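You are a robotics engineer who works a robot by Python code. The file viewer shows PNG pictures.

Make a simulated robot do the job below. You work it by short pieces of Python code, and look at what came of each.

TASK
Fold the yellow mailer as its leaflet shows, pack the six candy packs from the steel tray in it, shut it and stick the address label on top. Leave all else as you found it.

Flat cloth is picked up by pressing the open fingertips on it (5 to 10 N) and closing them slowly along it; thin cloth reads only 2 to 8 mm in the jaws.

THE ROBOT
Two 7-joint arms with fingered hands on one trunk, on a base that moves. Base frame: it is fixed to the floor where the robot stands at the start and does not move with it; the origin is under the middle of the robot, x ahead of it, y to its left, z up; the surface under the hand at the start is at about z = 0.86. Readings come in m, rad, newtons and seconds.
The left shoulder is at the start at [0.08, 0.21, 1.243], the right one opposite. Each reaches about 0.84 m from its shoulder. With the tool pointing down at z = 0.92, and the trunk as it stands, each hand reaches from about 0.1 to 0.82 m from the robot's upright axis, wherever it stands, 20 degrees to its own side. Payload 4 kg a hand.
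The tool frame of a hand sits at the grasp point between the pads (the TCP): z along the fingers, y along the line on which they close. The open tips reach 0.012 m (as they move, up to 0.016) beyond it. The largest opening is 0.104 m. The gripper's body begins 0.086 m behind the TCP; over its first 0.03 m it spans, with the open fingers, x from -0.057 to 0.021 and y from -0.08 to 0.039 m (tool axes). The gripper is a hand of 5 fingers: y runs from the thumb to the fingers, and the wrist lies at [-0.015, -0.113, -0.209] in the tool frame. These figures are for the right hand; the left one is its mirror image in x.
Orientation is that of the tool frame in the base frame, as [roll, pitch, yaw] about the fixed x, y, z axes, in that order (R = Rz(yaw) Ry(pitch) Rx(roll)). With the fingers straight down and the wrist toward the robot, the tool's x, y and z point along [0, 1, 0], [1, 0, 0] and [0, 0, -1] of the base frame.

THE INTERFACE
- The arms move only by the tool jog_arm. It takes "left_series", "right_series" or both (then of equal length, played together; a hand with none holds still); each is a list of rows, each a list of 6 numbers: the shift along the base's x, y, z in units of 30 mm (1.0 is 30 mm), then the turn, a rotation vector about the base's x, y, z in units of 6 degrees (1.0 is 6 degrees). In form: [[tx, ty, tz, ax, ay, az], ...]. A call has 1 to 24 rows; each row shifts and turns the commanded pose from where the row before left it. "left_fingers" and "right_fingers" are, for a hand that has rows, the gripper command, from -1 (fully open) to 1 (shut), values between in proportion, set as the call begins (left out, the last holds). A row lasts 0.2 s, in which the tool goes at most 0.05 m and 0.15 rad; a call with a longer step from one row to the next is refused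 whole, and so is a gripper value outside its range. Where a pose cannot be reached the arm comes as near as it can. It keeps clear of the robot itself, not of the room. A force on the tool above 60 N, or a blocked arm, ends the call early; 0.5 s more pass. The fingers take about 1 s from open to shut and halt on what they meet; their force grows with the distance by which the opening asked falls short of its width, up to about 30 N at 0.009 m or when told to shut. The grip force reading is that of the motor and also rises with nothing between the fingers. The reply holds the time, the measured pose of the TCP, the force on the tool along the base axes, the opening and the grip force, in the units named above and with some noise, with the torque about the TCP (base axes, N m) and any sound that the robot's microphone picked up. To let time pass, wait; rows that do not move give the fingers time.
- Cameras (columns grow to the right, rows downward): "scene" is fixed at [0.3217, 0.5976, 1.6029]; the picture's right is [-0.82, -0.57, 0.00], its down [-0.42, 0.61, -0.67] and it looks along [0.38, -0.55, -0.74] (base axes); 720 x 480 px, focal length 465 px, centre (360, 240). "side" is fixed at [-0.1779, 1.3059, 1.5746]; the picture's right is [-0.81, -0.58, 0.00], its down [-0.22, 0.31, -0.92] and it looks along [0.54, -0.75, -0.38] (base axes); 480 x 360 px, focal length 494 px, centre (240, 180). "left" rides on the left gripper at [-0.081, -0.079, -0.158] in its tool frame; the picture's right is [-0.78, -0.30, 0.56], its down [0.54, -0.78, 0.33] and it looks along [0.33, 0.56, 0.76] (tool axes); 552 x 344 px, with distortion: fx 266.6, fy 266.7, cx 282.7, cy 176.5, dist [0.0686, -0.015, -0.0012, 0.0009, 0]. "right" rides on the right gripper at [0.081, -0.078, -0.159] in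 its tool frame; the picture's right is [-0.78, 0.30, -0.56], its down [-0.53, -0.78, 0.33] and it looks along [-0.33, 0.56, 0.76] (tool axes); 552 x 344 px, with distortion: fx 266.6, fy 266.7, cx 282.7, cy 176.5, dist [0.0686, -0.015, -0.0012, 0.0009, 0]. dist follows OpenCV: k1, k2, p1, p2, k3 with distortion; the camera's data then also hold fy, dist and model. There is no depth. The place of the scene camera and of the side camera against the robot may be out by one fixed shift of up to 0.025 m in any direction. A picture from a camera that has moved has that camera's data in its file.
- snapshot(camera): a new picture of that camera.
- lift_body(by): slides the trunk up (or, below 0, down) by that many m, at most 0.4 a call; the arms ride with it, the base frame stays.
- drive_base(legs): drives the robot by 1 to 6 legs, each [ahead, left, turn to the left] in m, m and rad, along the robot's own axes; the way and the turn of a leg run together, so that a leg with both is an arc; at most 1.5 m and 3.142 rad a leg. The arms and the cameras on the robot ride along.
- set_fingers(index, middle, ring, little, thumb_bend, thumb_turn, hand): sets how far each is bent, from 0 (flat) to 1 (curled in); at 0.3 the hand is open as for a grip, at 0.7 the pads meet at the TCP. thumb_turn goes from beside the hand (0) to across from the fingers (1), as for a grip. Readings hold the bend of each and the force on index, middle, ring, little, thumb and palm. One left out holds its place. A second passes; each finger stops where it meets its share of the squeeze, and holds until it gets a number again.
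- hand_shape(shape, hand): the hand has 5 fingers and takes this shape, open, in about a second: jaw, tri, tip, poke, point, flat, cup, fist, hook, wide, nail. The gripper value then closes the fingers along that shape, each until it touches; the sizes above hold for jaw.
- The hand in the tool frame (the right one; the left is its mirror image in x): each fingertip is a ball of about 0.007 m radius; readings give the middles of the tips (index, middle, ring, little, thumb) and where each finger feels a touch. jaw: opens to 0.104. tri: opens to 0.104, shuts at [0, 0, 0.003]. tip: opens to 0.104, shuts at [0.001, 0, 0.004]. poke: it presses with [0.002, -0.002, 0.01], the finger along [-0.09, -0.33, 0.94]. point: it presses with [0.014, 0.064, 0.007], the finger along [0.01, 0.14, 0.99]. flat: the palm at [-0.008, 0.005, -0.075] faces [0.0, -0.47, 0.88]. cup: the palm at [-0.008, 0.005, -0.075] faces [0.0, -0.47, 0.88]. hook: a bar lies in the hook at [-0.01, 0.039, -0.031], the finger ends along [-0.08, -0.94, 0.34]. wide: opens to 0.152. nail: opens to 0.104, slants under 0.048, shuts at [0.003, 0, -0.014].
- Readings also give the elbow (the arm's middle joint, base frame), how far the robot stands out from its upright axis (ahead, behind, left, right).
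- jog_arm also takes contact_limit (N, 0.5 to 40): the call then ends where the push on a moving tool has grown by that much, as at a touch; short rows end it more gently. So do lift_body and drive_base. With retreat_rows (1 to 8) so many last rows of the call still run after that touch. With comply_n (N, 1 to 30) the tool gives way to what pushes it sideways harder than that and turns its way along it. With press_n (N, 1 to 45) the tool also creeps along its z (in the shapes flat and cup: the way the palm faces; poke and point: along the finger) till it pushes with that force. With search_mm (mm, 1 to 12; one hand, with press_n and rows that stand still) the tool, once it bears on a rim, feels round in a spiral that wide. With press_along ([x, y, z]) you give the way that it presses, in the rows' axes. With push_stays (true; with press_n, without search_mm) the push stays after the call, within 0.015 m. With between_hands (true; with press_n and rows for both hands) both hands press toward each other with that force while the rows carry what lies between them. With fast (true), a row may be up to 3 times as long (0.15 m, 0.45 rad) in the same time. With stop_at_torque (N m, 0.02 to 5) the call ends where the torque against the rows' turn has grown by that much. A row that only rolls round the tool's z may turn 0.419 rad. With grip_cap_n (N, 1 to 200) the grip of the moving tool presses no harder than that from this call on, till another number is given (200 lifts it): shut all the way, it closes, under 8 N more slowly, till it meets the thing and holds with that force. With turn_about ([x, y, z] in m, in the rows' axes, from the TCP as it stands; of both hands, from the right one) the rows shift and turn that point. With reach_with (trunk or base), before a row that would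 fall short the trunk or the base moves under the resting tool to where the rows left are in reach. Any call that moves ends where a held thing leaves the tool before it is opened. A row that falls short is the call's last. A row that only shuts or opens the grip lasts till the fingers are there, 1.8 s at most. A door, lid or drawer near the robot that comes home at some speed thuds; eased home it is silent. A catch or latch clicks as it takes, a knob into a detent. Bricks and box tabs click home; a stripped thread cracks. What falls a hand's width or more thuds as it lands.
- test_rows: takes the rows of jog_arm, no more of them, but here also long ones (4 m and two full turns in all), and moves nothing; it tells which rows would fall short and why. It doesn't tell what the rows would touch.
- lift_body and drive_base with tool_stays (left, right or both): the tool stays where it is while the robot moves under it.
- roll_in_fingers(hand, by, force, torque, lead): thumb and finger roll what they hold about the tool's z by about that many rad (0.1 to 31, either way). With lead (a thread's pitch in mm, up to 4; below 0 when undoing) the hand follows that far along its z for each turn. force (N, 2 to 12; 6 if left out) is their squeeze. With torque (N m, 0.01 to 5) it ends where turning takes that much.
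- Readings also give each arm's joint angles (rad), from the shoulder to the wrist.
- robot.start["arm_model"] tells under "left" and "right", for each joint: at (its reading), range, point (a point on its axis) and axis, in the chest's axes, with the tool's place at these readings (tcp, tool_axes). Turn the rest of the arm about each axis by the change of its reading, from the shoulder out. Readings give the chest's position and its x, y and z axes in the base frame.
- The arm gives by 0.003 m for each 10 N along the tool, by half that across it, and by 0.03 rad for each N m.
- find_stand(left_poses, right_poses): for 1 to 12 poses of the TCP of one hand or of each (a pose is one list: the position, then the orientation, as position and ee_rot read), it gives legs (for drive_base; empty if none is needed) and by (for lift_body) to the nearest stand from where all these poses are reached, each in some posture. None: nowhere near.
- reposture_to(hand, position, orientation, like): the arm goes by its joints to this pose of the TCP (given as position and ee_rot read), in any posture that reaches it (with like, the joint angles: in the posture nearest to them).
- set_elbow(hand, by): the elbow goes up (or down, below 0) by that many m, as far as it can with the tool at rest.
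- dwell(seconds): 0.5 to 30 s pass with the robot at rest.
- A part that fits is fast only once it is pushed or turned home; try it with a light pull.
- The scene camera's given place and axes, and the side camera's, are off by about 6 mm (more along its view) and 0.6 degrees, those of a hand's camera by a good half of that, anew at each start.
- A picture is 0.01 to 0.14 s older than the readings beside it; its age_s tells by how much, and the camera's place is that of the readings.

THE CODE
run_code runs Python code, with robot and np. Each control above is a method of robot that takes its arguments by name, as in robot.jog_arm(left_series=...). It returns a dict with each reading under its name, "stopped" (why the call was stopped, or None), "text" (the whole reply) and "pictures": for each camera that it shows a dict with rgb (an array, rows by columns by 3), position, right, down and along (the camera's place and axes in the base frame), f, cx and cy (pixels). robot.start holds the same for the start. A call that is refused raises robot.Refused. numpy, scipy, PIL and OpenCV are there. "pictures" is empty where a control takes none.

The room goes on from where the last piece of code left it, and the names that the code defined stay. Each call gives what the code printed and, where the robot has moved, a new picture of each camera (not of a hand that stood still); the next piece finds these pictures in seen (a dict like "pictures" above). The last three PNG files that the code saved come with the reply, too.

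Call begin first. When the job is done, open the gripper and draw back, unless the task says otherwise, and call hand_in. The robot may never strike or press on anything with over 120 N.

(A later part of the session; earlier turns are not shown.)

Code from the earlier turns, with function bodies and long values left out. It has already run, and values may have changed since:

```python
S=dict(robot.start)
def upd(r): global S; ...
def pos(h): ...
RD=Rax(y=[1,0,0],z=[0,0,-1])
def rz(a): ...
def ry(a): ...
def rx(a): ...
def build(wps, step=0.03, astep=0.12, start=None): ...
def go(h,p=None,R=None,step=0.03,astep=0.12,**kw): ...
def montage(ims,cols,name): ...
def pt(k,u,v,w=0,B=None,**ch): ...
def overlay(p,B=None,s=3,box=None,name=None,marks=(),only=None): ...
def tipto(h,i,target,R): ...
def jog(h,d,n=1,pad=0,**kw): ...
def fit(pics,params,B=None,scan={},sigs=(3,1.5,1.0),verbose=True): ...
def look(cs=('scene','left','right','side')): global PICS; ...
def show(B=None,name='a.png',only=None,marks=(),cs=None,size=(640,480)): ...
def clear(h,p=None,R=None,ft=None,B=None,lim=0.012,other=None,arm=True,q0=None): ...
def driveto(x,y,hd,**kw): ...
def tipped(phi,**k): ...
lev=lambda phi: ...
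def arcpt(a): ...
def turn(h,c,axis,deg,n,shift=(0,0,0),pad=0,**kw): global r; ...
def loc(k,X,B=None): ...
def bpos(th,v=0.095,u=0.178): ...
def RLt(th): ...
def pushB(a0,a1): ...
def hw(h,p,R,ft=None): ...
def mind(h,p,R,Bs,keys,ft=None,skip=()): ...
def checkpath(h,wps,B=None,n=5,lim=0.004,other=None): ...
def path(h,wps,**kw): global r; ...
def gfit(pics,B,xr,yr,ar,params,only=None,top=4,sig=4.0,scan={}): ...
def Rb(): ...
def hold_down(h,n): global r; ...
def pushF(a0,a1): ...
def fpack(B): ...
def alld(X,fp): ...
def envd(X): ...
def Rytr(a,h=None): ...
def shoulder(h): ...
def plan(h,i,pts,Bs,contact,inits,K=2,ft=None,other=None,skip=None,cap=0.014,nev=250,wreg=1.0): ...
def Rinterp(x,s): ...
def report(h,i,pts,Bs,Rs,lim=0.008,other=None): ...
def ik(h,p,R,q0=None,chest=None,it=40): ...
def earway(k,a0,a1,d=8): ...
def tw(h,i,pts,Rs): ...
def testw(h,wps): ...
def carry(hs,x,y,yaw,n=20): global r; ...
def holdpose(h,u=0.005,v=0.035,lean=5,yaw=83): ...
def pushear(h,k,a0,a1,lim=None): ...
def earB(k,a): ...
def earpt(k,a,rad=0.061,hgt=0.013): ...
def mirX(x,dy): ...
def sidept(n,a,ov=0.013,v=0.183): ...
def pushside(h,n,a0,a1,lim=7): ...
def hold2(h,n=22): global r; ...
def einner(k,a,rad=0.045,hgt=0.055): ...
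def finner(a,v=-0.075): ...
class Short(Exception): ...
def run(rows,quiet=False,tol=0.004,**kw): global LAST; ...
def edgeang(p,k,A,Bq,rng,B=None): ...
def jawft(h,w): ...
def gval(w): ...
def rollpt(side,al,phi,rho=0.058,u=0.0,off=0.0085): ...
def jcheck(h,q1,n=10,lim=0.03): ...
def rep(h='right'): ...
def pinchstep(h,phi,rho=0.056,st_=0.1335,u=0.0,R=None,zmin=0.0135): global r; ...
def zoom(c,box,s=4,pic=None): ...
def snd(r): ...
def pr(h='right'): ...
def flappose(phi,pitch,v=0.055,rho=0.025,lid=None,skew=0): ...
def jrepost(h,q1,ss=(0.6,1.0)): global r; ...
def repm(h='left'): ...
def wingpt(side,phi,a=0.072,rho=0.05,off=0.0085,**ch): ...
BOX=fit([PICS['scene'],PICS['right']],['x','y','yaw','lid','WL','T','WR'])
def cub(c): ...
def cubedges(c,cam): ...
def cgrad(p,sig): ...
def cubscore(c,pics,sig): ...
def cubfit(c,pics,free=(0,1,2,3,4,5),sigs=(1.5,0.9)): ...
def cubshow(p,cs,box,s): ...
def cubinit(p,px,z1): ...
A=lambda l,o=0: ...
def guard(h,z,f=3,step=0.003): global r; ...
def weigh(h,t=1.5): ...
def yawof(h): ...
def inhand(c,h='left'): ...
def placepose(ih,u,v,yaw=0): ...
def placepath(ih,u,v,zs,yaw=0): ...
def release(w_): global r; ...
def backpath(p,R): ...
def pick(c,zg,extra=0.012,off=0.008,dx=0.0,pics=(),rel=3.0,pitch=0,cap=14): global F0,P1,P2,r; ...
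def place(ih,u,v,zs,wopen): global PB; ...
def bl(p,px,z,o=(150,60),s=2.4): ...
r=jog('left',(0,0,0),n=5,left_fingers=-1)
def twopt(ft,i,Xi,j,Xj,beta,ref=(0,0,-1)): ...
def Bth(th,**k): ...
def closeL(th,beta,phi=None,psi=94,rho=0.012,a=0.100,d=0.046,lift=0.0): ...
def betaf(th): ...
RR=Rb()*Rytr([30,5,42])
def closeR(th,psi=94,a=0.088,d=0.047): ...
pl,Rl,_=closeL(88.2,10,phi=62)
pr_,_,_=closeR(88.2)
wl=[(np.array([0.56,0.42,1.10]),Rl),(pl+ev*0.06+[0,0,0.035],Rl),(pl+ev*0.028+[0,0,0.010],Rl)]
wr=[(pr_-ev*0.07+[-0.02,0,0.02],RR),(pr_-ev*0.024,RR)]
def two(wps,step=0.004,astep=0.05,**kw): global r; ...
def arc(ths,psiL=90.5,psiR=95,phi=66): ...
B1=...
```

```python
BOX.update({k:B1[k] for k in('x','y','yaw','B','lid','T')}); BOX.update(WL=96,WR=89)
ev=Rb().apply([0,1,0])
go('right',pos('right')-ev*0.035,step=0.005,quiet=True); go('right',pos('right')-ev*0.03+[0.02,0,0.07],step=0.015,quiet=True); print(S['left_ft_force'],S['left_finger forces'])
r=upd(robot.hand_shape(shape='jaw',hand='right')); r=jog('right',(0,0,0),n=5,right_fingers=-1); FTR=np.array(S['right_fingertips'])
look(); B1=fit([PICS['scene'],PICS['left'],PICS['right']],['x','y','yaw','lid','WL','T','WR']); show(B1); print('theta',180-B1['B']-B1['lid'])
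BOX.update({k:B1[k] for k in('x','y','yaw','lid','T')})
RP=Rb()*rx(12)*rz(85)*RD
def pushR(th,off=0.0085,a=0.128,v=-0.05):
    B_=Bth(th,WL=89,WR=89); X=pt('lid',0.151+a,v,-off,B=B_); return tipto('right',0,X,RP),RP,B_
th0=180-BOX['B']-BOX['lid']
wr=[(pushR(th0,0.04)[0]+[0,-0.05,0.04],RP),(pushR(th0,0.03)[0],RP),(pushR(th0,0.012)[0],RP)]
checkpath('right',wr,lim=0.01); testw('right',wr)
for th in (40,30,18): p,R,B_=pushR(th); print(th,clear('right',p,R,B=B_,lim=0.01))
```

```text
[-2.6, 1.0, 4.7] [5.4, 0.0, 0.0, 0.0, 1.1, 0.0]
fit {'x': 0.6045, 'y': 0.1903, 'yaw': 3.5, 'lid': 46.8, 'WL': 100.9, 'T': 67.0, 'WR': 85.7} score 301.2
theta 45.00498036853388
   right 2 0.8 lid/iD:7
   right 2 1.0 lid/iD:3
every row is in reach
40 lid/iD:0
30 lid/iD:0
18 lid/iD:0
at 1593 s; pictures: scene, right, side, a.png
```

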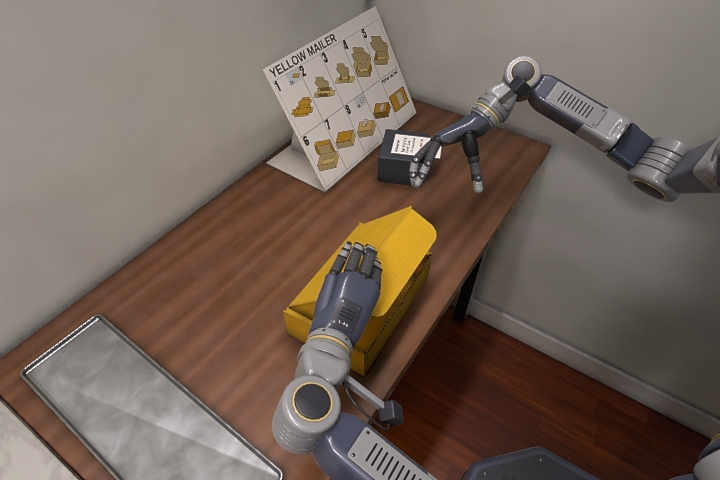

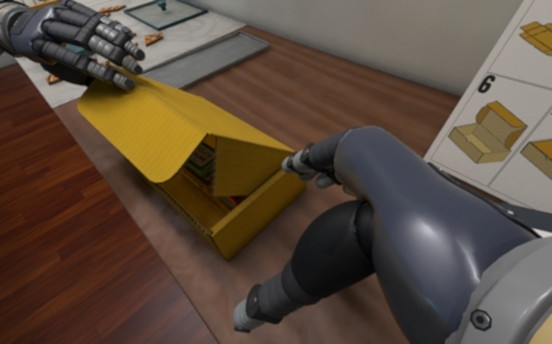

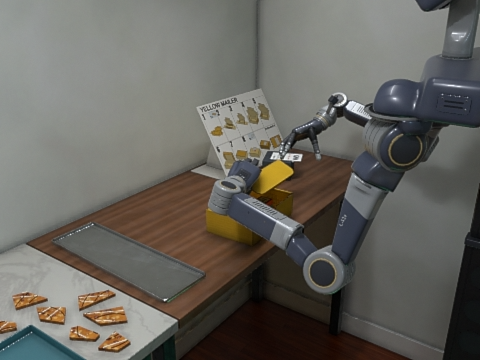

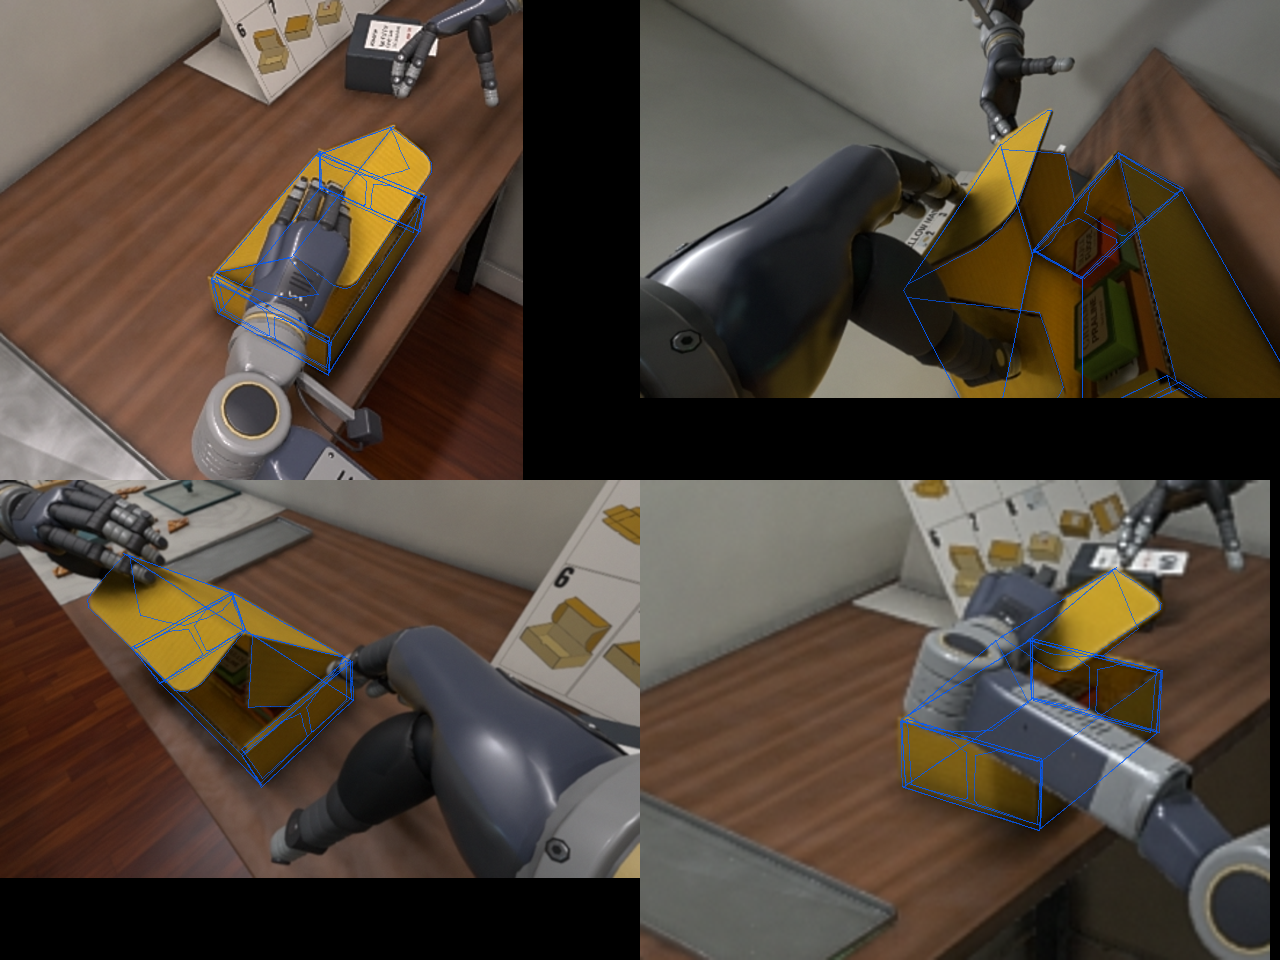

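```python
path('right',wr,step=0.015)
for th in (th0,42,39):
    path('right',[pushR(th)[:2]],step=0.004); print(th,S['right_ft_force'],S['right_finger forces'],'L',S['left_finger forces'])
pl=pos('left'); path('left',[(pl+ev*0.012+[0,0,0.004],None),(pl+ev*0.05+[-0.01,0,0.03],None),(pl+ev*0.10+[-0.05,0,0.05],None)],step=0.008)
print(S['right_ft_force'],S['right_finger forces'],'L',S['left_finger forces'])
for th in (34,28,22):
    path('right',[pushR(th)[:2]],step=0.004); print(th,S['right_ft_force'],S['right_finger forces'])
look(); B1=fit([PICS['scene'],PICS['left'],PICS['right'],PICS['side']],['x','y','yaw','B','lid','WL','T','WR'],B=Bth(22,WL=88,WR=88,T=62),scan={'lid':(55,80,1.5)}); show(B1); print('theta',180-B1['B']-B1['lid'])
```

```text
45.00498036853388 [0.2, -0.4, -0.4] [0.0, 0.0, 0.0, 0.0, 0.0, 0.0] L [4.7, 0.0, 0.0, 0.0, 1.4, 0.1]
42 [1.2, 0.5, 0.5] [1.1, 0.0, 0.1, 0.0, 0.0, 0.0] L [4.8, 0.1, 0.0, 0.0, 1.3, 0.1]
39 [0.4, 0.2, 1.7] [1.1, 0.1, 0.1, 0.0, 0.1, 0.0] L [1.7, 0.0, 0.1, 0.0, 1.3, 0.0]
[-0.4, 0.3, 1.1] [1.1, 0.0, 0.1, 0.1, 0.0, 0.0] L [0.0, 0.0, 0.0, 0.0, 0.0, 0.1]
34 [0.8, -0.4, 0.8] [1.3, 0.0, 0.1, 0.0, 0.0, 0.0]
28 [1.1, 0.2, 1.2] [1.6, 0.0, 0.1, 0.1, 0.0, 0.0]
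22 [0.8, 1.4, 2.4] [2.2, 0.0, 0.0, 0.0, 0.1, 0.0]
fit {'x': 0.6082, 'y': 0.1898, 'yaw': 3.3, 'B': 89.5, 'lid': 69.0, 'WL': 94.0, 'T': 59.1, 'WR': 95.2} score 315.6
theta 21.510568224213642
at 1612 s; pictures: scene, right, left, side, a.png
```

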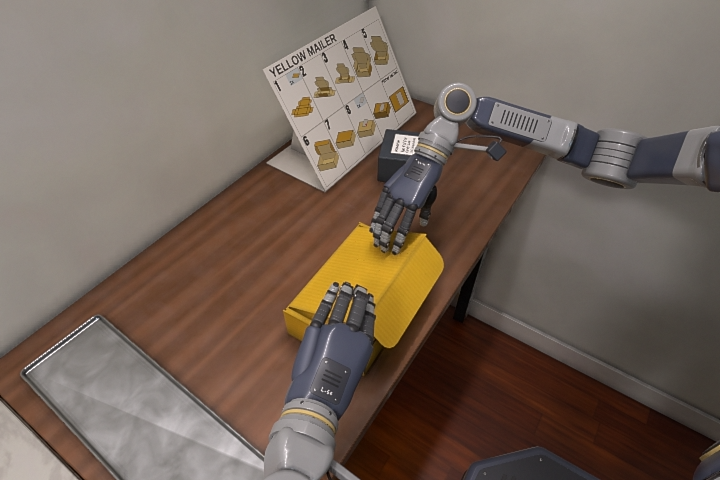

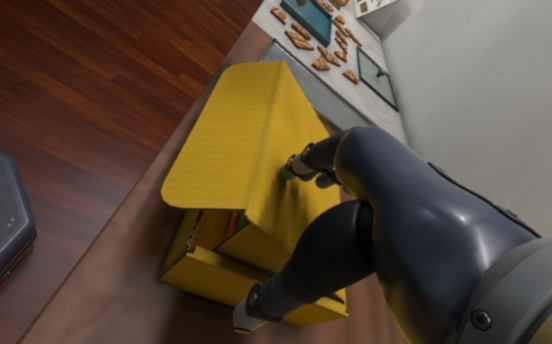

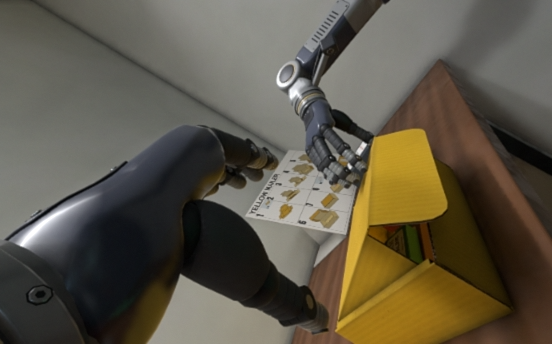

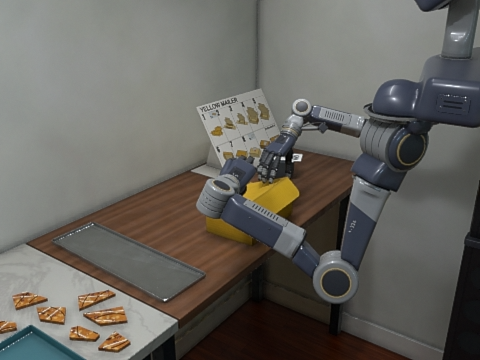

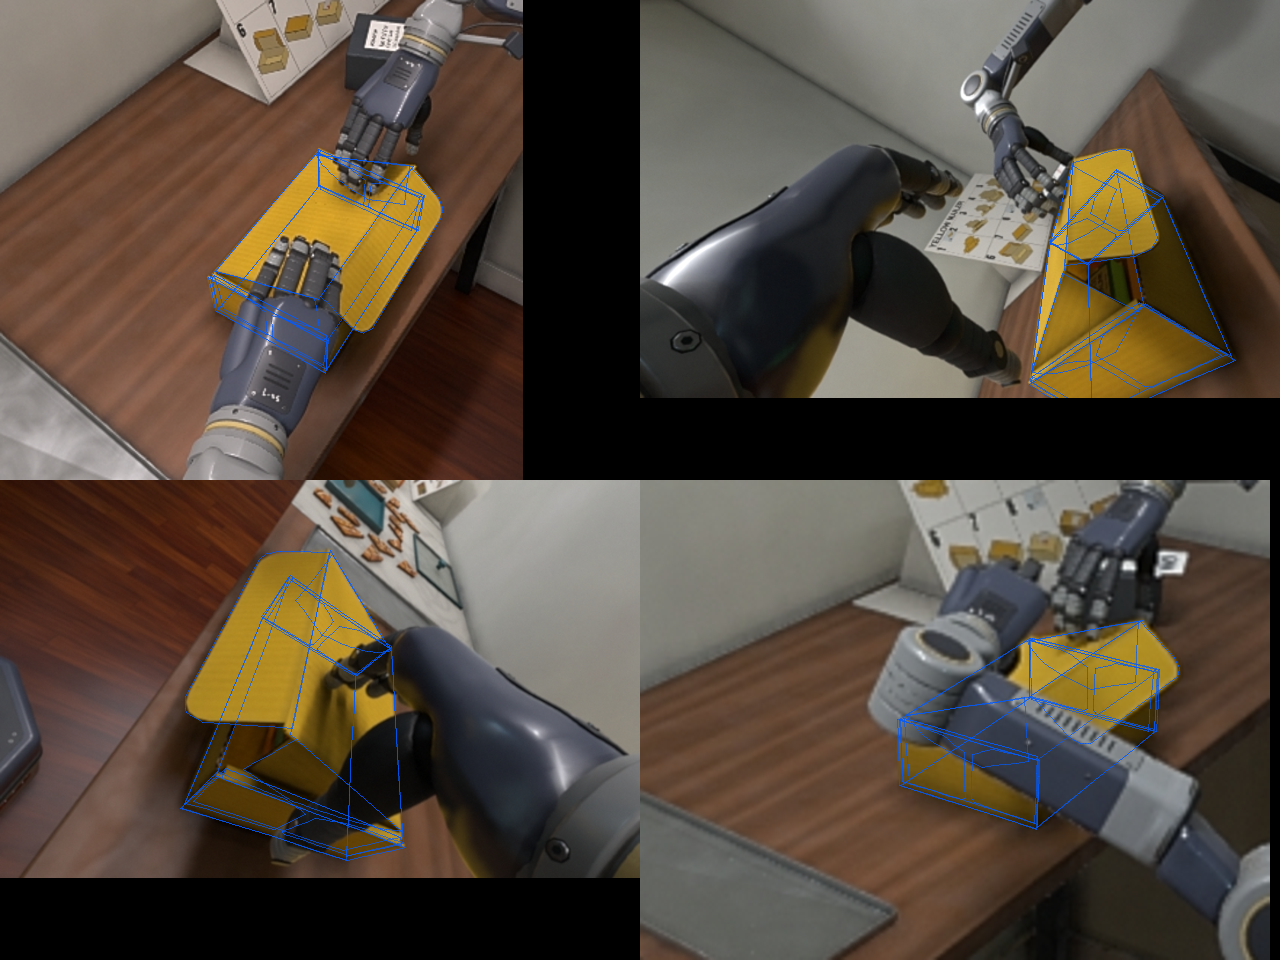

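```python
BOX.update(x=0.607,y=0.1895,yaw=3.2,B=88.5,T=61,WL=88.5,WR=88.5)
p22=pos('right'); n=Rb().apply([np.sin(np.radians(28)),0,np.cos(np.radians(28))])
def meanf(h,i=0,n=4):
    v=[]
    for _ in range(n): v.append(upd(robot.dwell(seconds=0.5))[h+'_finger forces'][i])
    return round(np.mean(v),2)
print('22',meanf('right'))
for th in (24,27,31,36,42,48,54):
    path('right',[pushR(th)[:2]],step=0.004); f=meanf('right',n=2); print(th,f)
    if f<0.12: break
path('right',[(pos('right')+[0.02,0,0.03],None)],step=0.01)
look(); B1=fit([PICS['scene'],PICS['left'],PICS['right'],PICS['side']],['x','y','yaw','B','lid','WL','T','WR'],B=Bth(42),scan={'lid':(35,65,1.5)}); show(B1); print('theta',180-B1['B']-B1['lid'])
```

```text
22 1.12
24 0.2
27 0.2
31 0.05
fit {'x': 0.6078, 'y': 0.1903, 'yaw': 3.3, 'B': 89.8, 'lid': 61.4, 'WL': 90.4, 'T': 60.2, 'WR': 94.6} score 331.7
theta 28.78712436060414
at 1628 s; pictures: scene, right, side, a.png
```

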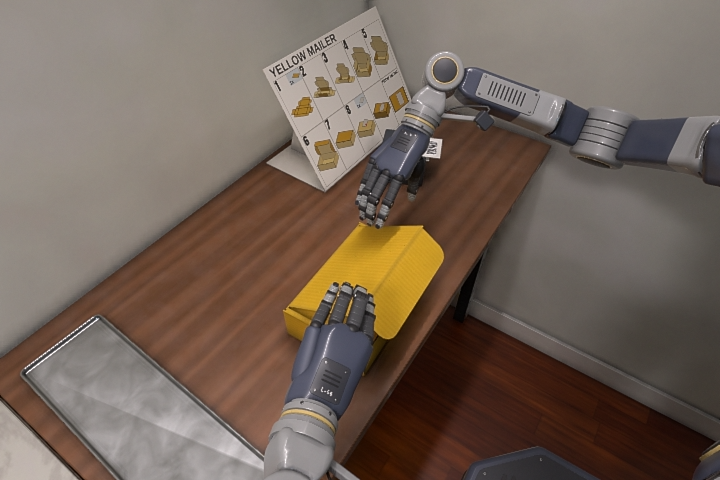

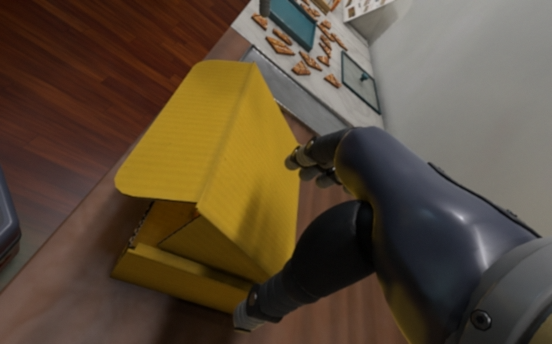

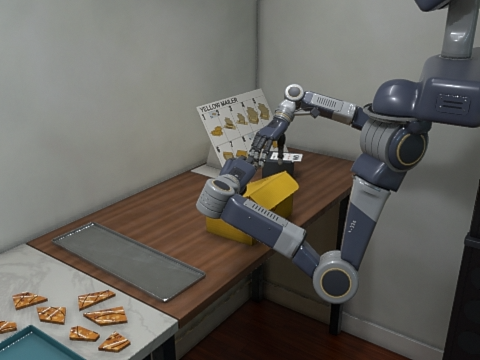

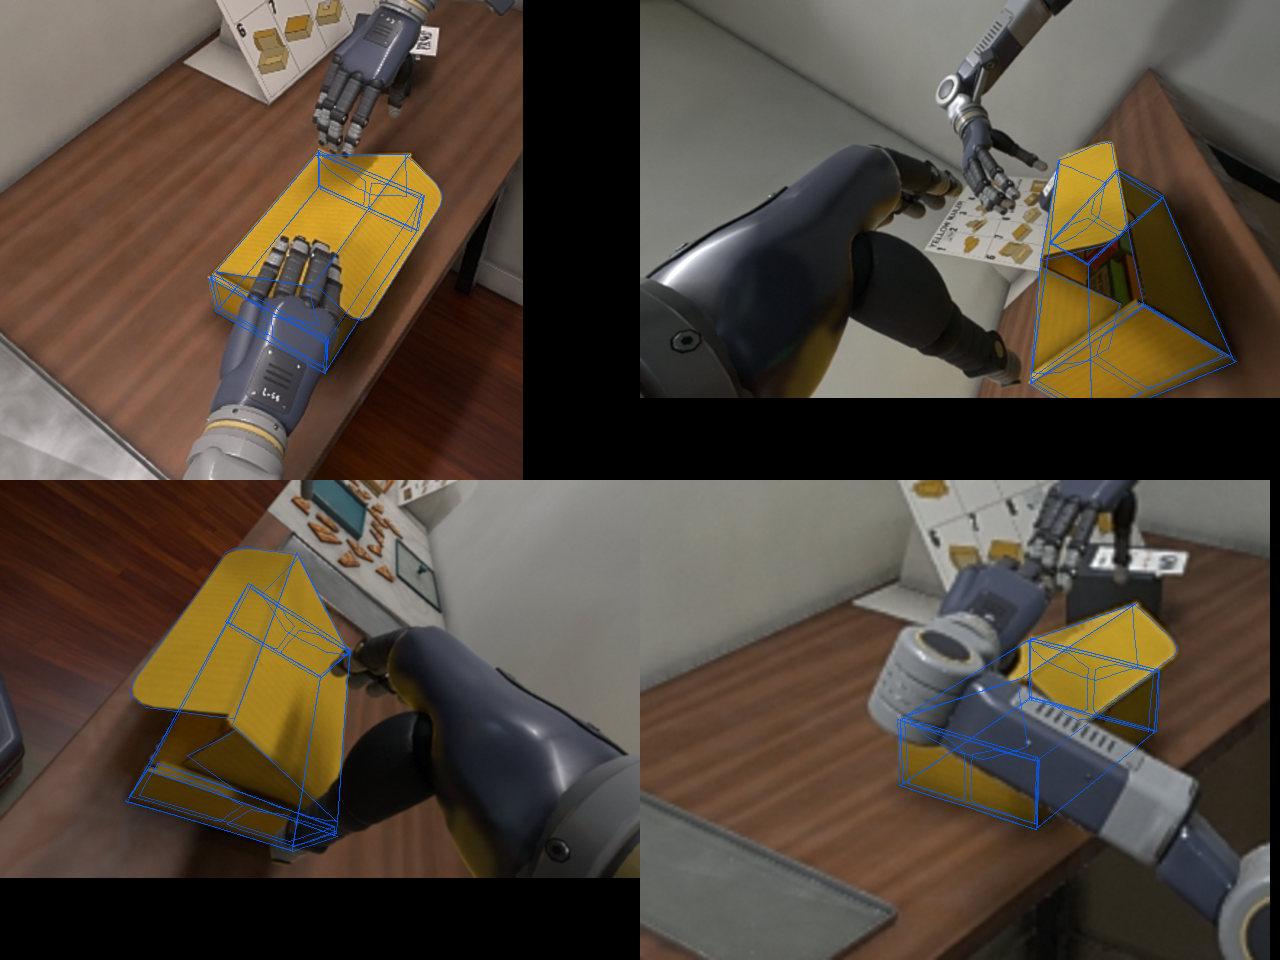

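```python
BOX.update(x=0.6075,y=0.190,yaw=3.3,B=89.3,F=88.7,lid=61.7,T=60.5,WL=89,WR=89)
# turn the base left a little, hands stay
go('right',pos('right')+[0.04,0,0.02],step=0.02,quiet=True)
w=[(np.array([0.50,0.33,1.05]),Rb()*ry(-20)*rz(-25)*RD)]; checkpath('left',w,lim=0.015); path('left',w,step=0.02)
rr=driveto(0.06,0.185,18,tool_stays='both'); print(S['left_joint angles'],S['right_joint angles'])
RB=Rb()*ry(4)*rx(14)*rz(90)*RD
def brace(gap=0.0): 
    X=pt('base',0.0785+0.0015+0.0075+gap,0.02,0.043); return tipto('right',0,X,RB),RB
p,R=brace(); print(p,clear('right',p,R,lim=0.015),clear.q.round(2), [loc('base',p+R.apply(t)).round(3) for t in FTR])
FT2=jawft('left',0.064)
def tuck(th,phi,rho,lift=0.0,v=-0.02,ft=None):
    ft=FT2 if ft is None else ft
    B_=Bth(th,T=phi); Xt=pt('T',0.304+rho,v,-0.009,B=B_); d=ft[1]-ft[4]; gap=np.hypot(d[1],d[2])
    X0=pt('lid',0.304,v,-0.0088-lift,B=B_); e=X0-pt('lid',0.204,v,-0.0088-lift,B=B_); e/=np.linalg.norm(e); s=(Xt-X0)@e; perp=np.linalg.norm(Xt-X0-s*e)
    Xi=X0+e*(s-np.sqrt(gap**2-perp**2)); l=Rb().inv().apply(Xi-Xt); pitch=np.degrees(np.arctan2(l[2],l[0])+np.arctan2(d[2],d[1]))
    R=Rb()*ry(-pitch)*RD; return Xt-R.apply(ft[4]),R,B_,pitch
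for th,phi,rho,lf in [(29,60,0.056,0.004),(29,75,0.055,0.004),(29,90,0.052,0.003),(29,103,0.048,0.002),(22,103,0.045,0)]:
    p,R,B_,pi=tuck(th,phi,rho,lf); print(th,phi,round(pi),p.round(3),clear('left',p,R,ft=FT2,B=B_,lim=0.012,other=brace()),clear.q.round(1))
```

```text
stand [0.0614, 0.1821, 0.305] [0.0632, 0.1844, 1.2727] None
[0.4, 0.483, -0.965, 2.079, 0.271, -1.351, 0.066] [0.974, 1.087, -0.951, 1.203, 1.674, -1.58, -1.127]
[0.7028126  0.15804177 0.89160869] B/tP:-3 lid/tP:-3 table/tD:7 base/tD:10 WR/tP:12 [ 0.5   1.07 -0.94  0.42  1.73 -1.4  -1.64] [array([0.087, 0.018, 0.04 ]), array([0.105, 0.021, 0.04 ]), array([0.122, 0.021, 0.043]), array([0.138, 0.013, 0.058]), array([ 0.092, -0.095,  0.014])]
29 60 18 [0.539 0.166 1.002] T/tD:-0 lid/mD:4 [-0.4  0.7 -0.9  1.6 -0.3 -1.5  1. ]
29 75 26 [0.545 0.166 0.994] T/tD:0 lid/mD:4 [-0.3  0.6 -1.   1.6 -0.5 -1.4  1.1]
29 90 26 [0.556 0.167 0.987] T/tD:0 lid/mD:3 [-0.3  0.6 -1.   1.5 -0.5 -1.3  1.1]
29 103 21 [0.569 0.168 0.981] T/tD:0 lid/mD:2 [-0.3  0.7 -0.9  1.5 -0.3 -1.3  1. ]
22 103 23 [0.566 0.168 0.966] T/tD:0 lid/mD:0 F/tD:5 [-0.3  0.6 -0.9  1.5 -0.4 -1.3  1.1]
at 1637 s; pictures: scene, right, left, side
```

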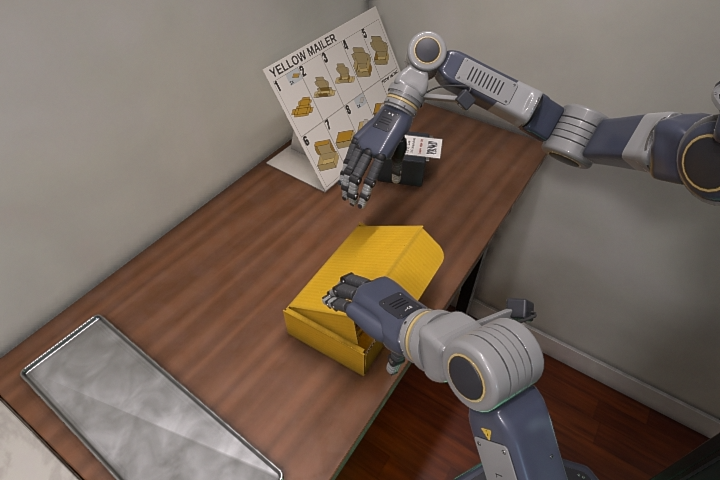

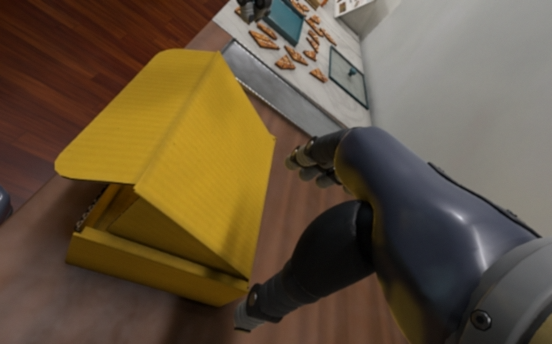

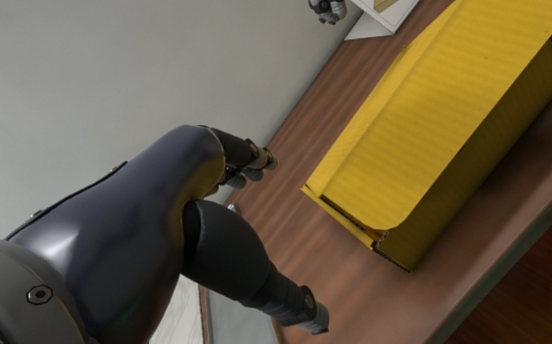

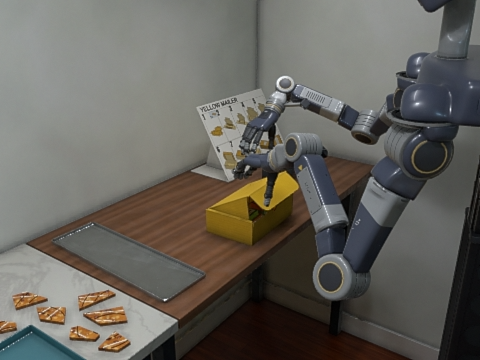

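```python
RB=Rb()*ry(6)*rx(14)*rz(88)*RD
w=[(brace(0.016)[0]+[0,0,0.09],RB),brace(0.014)]; checkpath('right',w,lim=0.005); testw('right',w)
path('right',w,step=0.015); path('right',[brace(-0.001)],step=0.003); print(S['right_ft_force'],S['right_finger forces'],S['right_joint angles'])
p,R,B_,_=tuck(29,60,0.056,0.004)
w=[(p+[-0.02,0.05,0.045],R),(p+[-0.008,0,0.018],R)]; 
path('left',w[:1],step=0.015,left_fingers=gval(0.064),grip_cap_n=25); FT2=np.array(S['left_fingertips']); checkpath('left',w[1:],lim=0.006); path('left',w[1:],step=0.01)
look(); B1=fit([PICS['scene'],PICS['left'],PICS['right'],PICS['side']],['x','y','yaw','B','F','lid','T']); show(B1); print('theta',180-B1['B']-B1['lid'])
```

```text
every row is in reach
[2.7, -0.4, 0.1] [0.0, 0.1, 0.1, 0.0, 1.7, 0.1] [0.518, 1.059, -0.937, 0.457, 1.71, -1.403, -1.571]
fit {'x': 0.6077, 'y': 0.1926, 'yaw': 2.4, 'B': 89.3, 'F': 87.8, 'lid': 62.0, 'T': 60.8} score 287.9
theta 28.774029958119257
at 1650 s; pictures: scene, right, left, side, a.png
```

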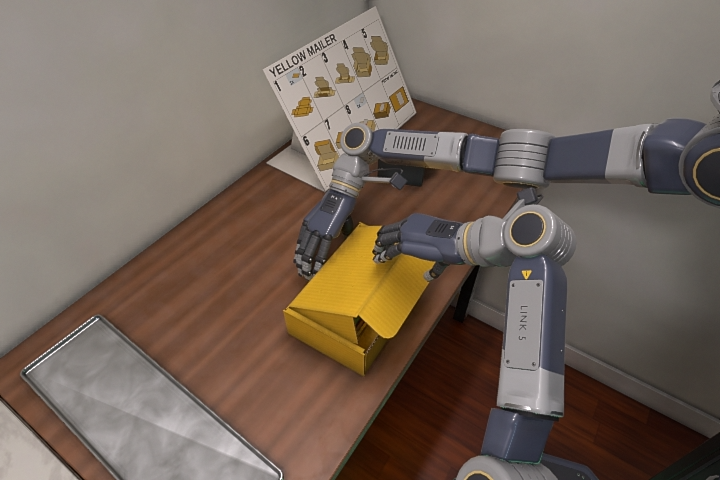

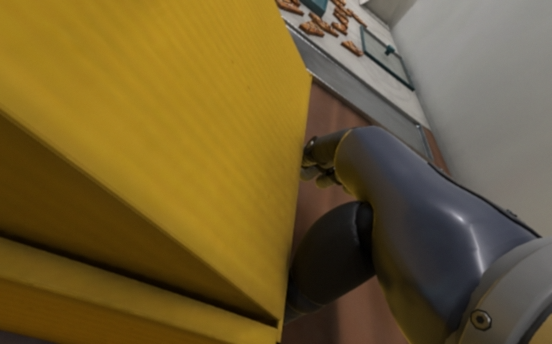

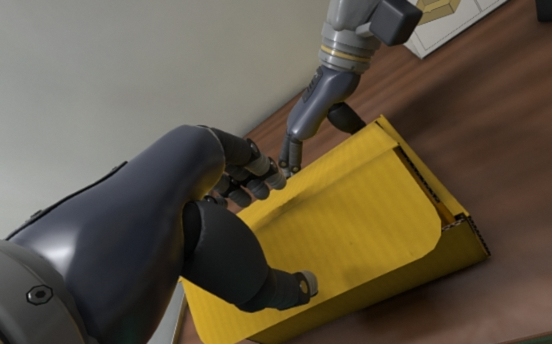

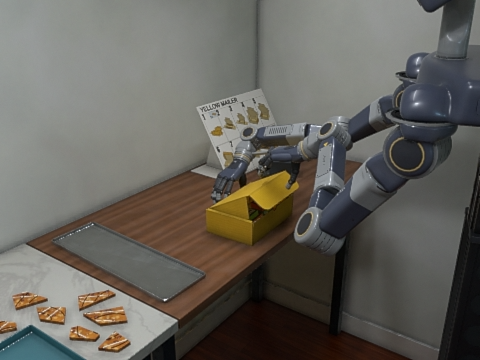

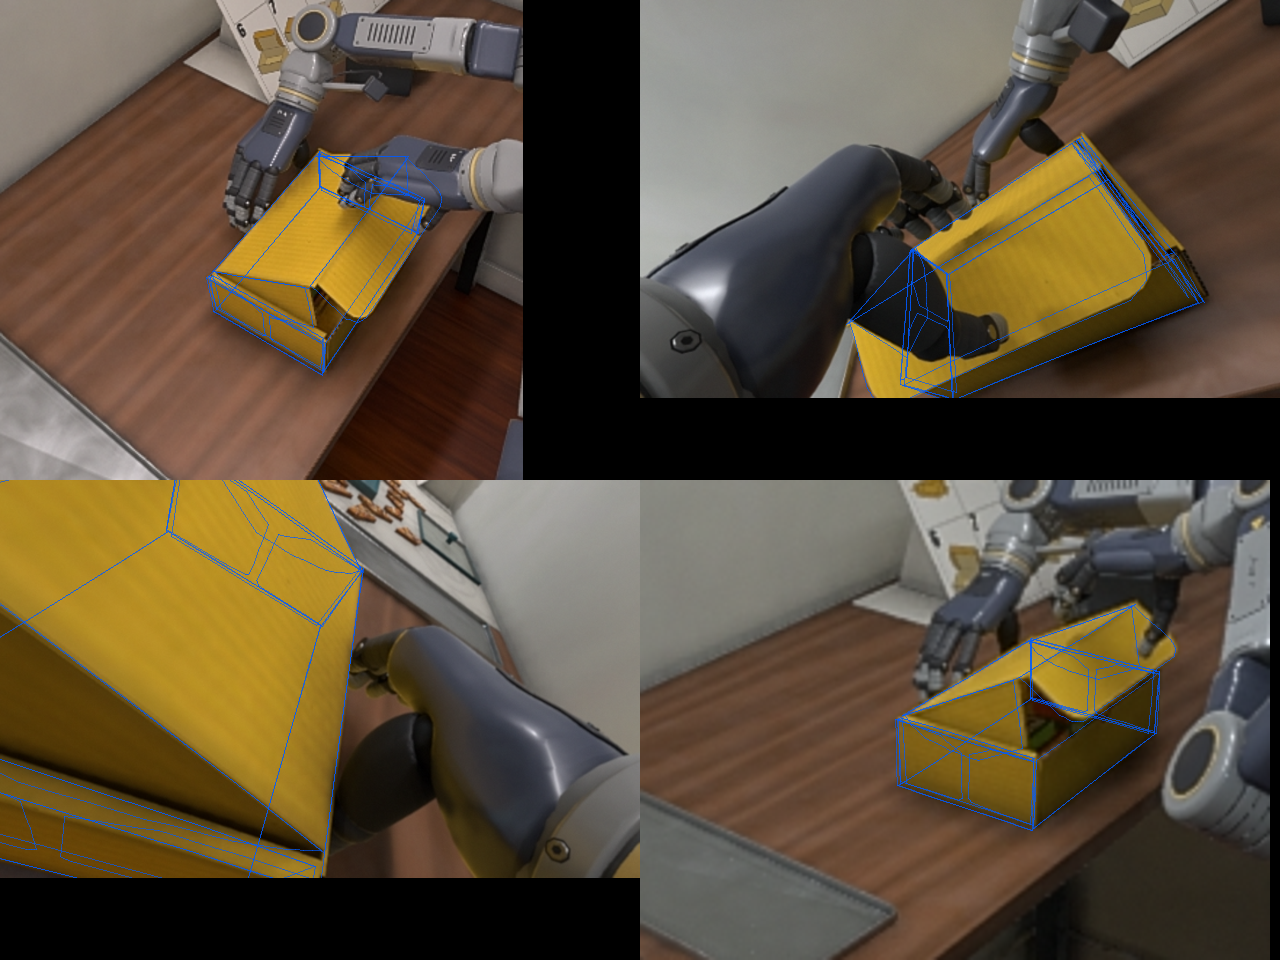

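```python
BOX.update(x=0.607,y=0.191,yaw=2.5,B=89.0,F=88.5,lid=62.2)
def tk(th,phi,rho,lf):
    p,R,B_,pi=tuck(th,phi,rho,lf)
    for _ in range(3):
        path('left',[(p,R)],step=0.003,astep=0.04)
        if not(r['stopped'] and 'held thing' in r['stopped']): break
    print(th,phi,'L',S['left_ft_force'],S['left_finger forces'],'R',S['right_ft_force'],S['right_finger forces']); snd(r)
for phi,rho in [(58,0.056),(70,0.055),(80,0.053),(89,0.051)]: tk(29.5,phi,rho,0.005)
def tfit(th,phi):
    look(); B1=fit([PICS['scene'],PICS['left'],PICS['right'],PICS['side']],['x','y','yaw','B','lid','T'],B=Bth(th,T=phi),scan={'T':(phi-10,phi+10,1.5)}); print('theta',180-B1['B']-B1['lid'])
    print('tip',loc2(B1)); montage([overlay(PICS['left'],B1,s=3.4,box=(270,90,510,300),only=['T','F','lid']),zoom('left',(270,90,510,300),3.4),zoom('scene',(290,250,450,390),5),zoom('side',(195,160,305,255),7.4)],2,'a.png'); return B1
def loc2(B_):
    X=pt('T',0.3725,0,-0.0015,B=B_); Y=pt('F',-0.1515,0,0.0015,B=B_); return rz(-B_['yaw']).apply(X-Y).round(4)
B1=tfit(29,89)
```

```text
29.5 58 L [0.2, 0.1, 0.0] [0.1, 0.1, 0.1, 0.0, 0.0, 0.0] R [0.8, 0.0, -0.1] [0.1, 0.0, 0.0, 0.0, 1.3, 0.0]
29.5 70 L [-0.6, 0.3, 1.0] [0.1, 0.0, 0.0, 0.0, 1.3, 0.0] R [1.2, -0.3, 0.0] [0.0, 0.0, 0.0, 0.1, 1.3, 0.0]
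29.5 80 L [-2.8, 0.7, 1.4] [0.0, 0.1, 0.1, 0.0, 2.3, 0.1] R [2.7, 0.0, -1.0] [0.1, 0.1, 0.0, 0.1, 1.9, 0.0]
29.5 89 L [-3.1, -0.2, 0.7] [0.1, 0.1, 0.0, 0.0, 3.1, 0.0] R [2.0, 0.4, -1.3] [0.0, 0.0, 0.1, 0.1, 2.2, 0.0]
fit {'x': 0.6077, 'y': 0.191, 'yaw': 3.0, 'B': 89.0, 'lid': 61.8, 'T': 84.3} score 304.4
theta 29.208483616534124
tip [-0.0153  0.      0.0188]
at 1659 s; pictures: scene, left, side, a.png
```

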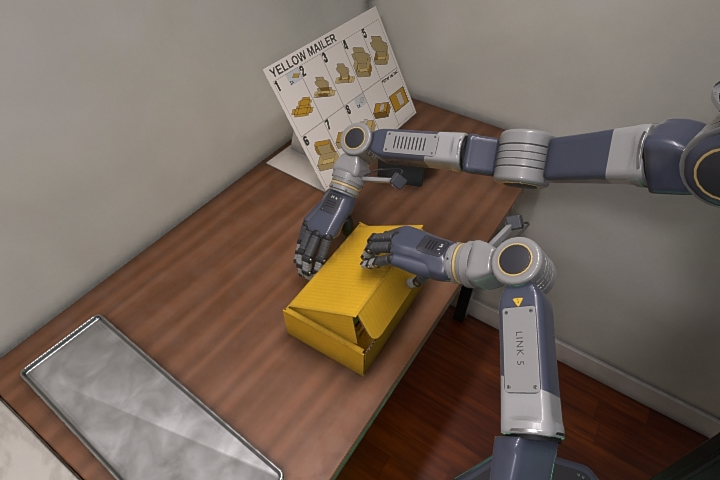

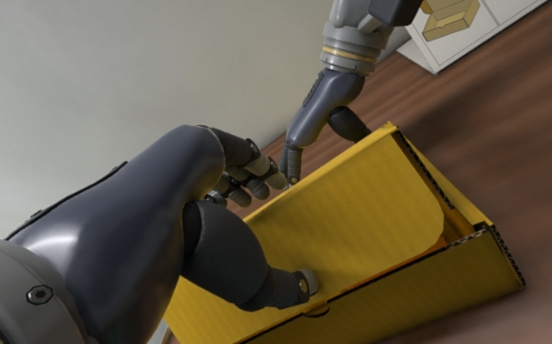

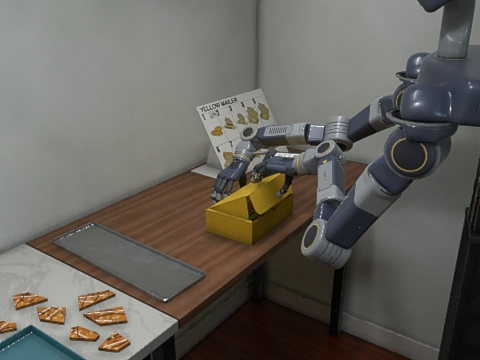

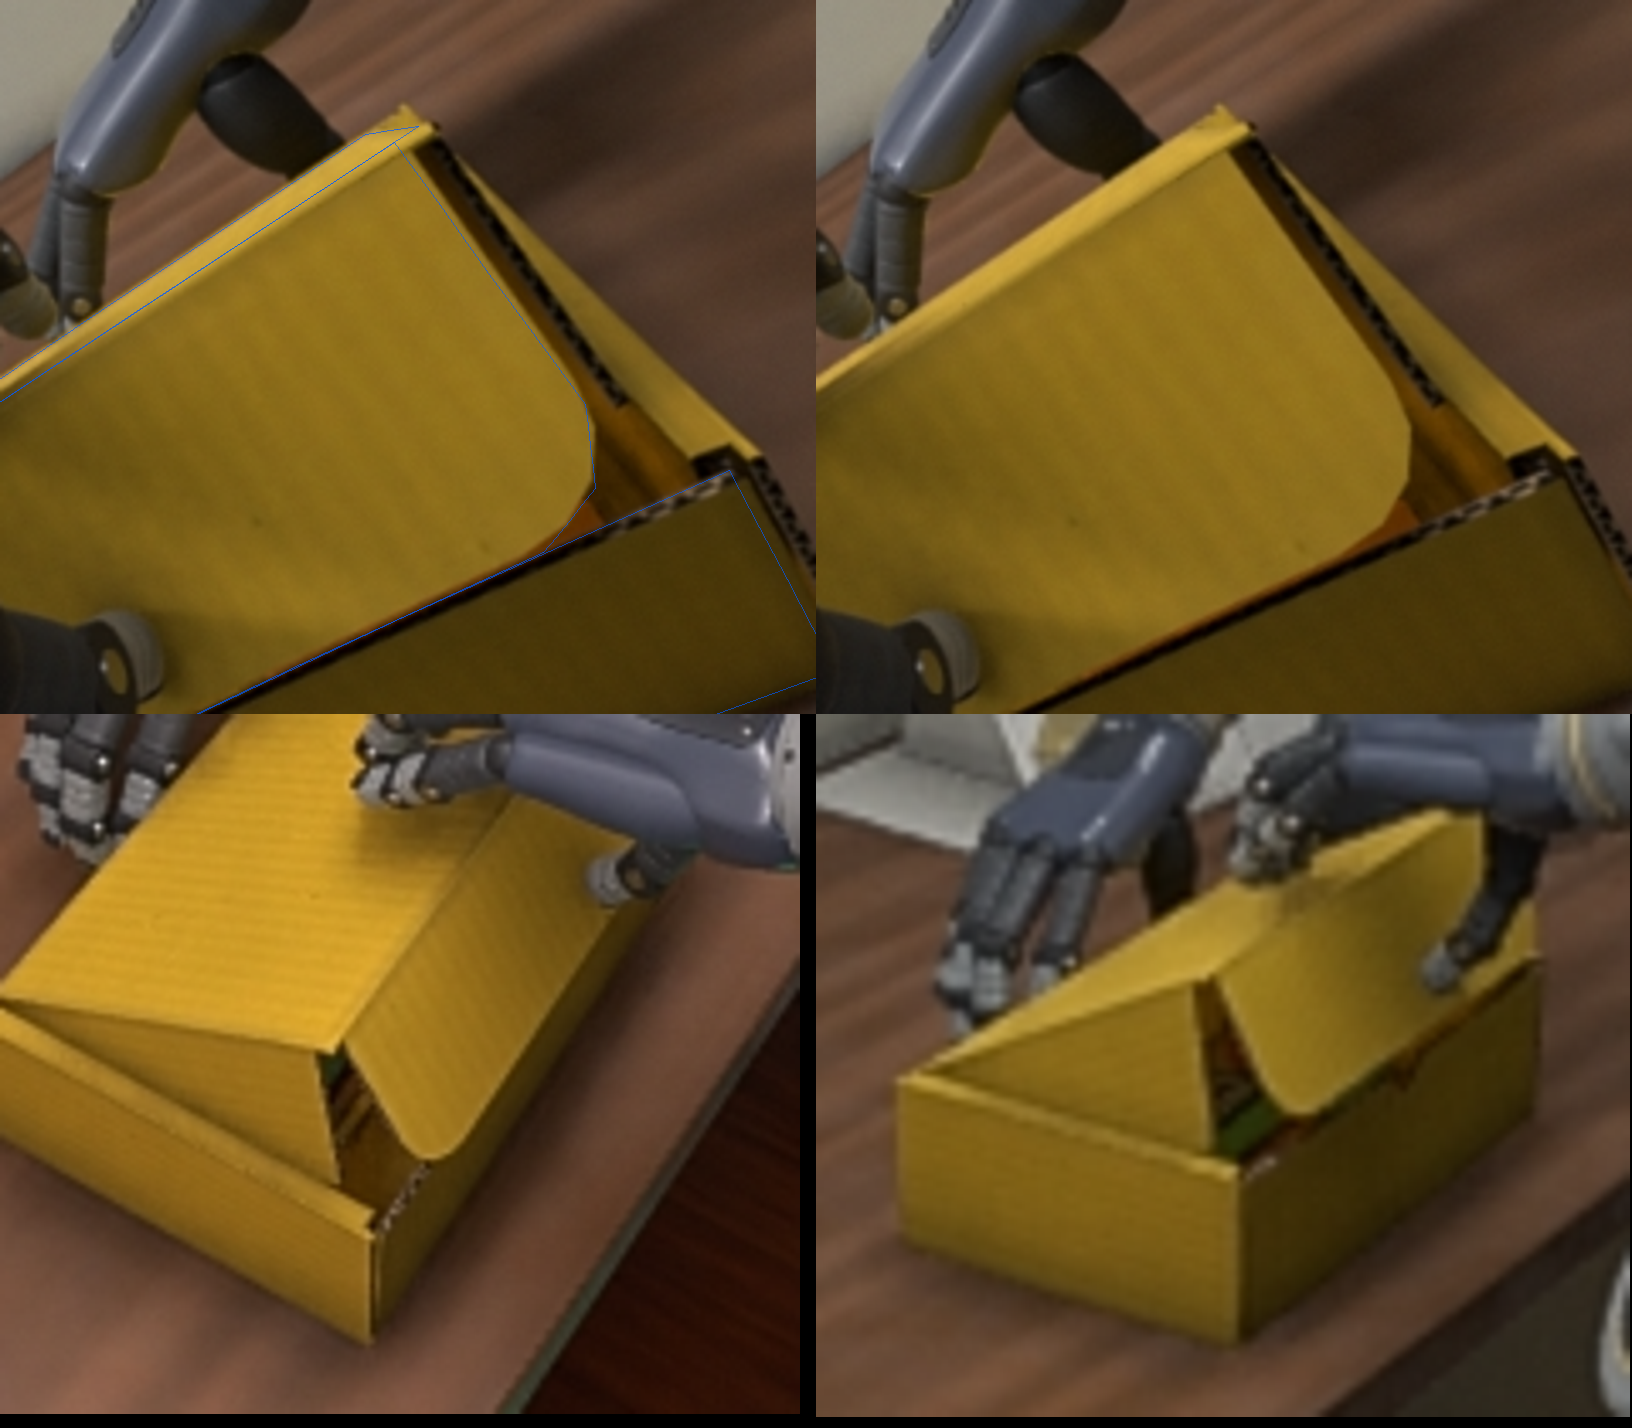

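```python
for phi,rho in [(96,0.050),(102,0.049),(107,0.048)]: tk(29.3,phi,rho,0.004)
B1=tfit(29,102)
```

```text
29.3 96 L [-3.2, -0.6, 0.9] [0.1, 0.0, 0.0, 0.1, 3.4, 0.1] R [1.8, 0.0, -0.4] [0.0, 0.0, 0.0, 0.0, 1.8, 0.0]
29.3 102 L [-3.5, 0.9, 1.8] [0.0, 0.0, 0.0, 0.0, 3.9, 0.1] R [2.0, -0.9, -0.8] [0.0, 0.0, 0.1, 0.0, 2.1, 0.1]
29.3 107 L [-2.8, 1.9, 1.0] [0.1, 0.0, 0.0, 0.1, 3.7, 0.1] R [1.3, -1.1, 0.2] [0.1, 0.0, 0.0, 0.0, 2.2, 0.0]
fit {'x': 0.6085, 'y': 0.1913, 'yaw': 2.9, 'B': 89.6, 'lid': 61.6, 'T': 97.2} score 263.4
theta 28.83277979792419
tip [-0.0028 -0.      0.0102]
at 1666 s; pictures: scene, left, side, a.png
```

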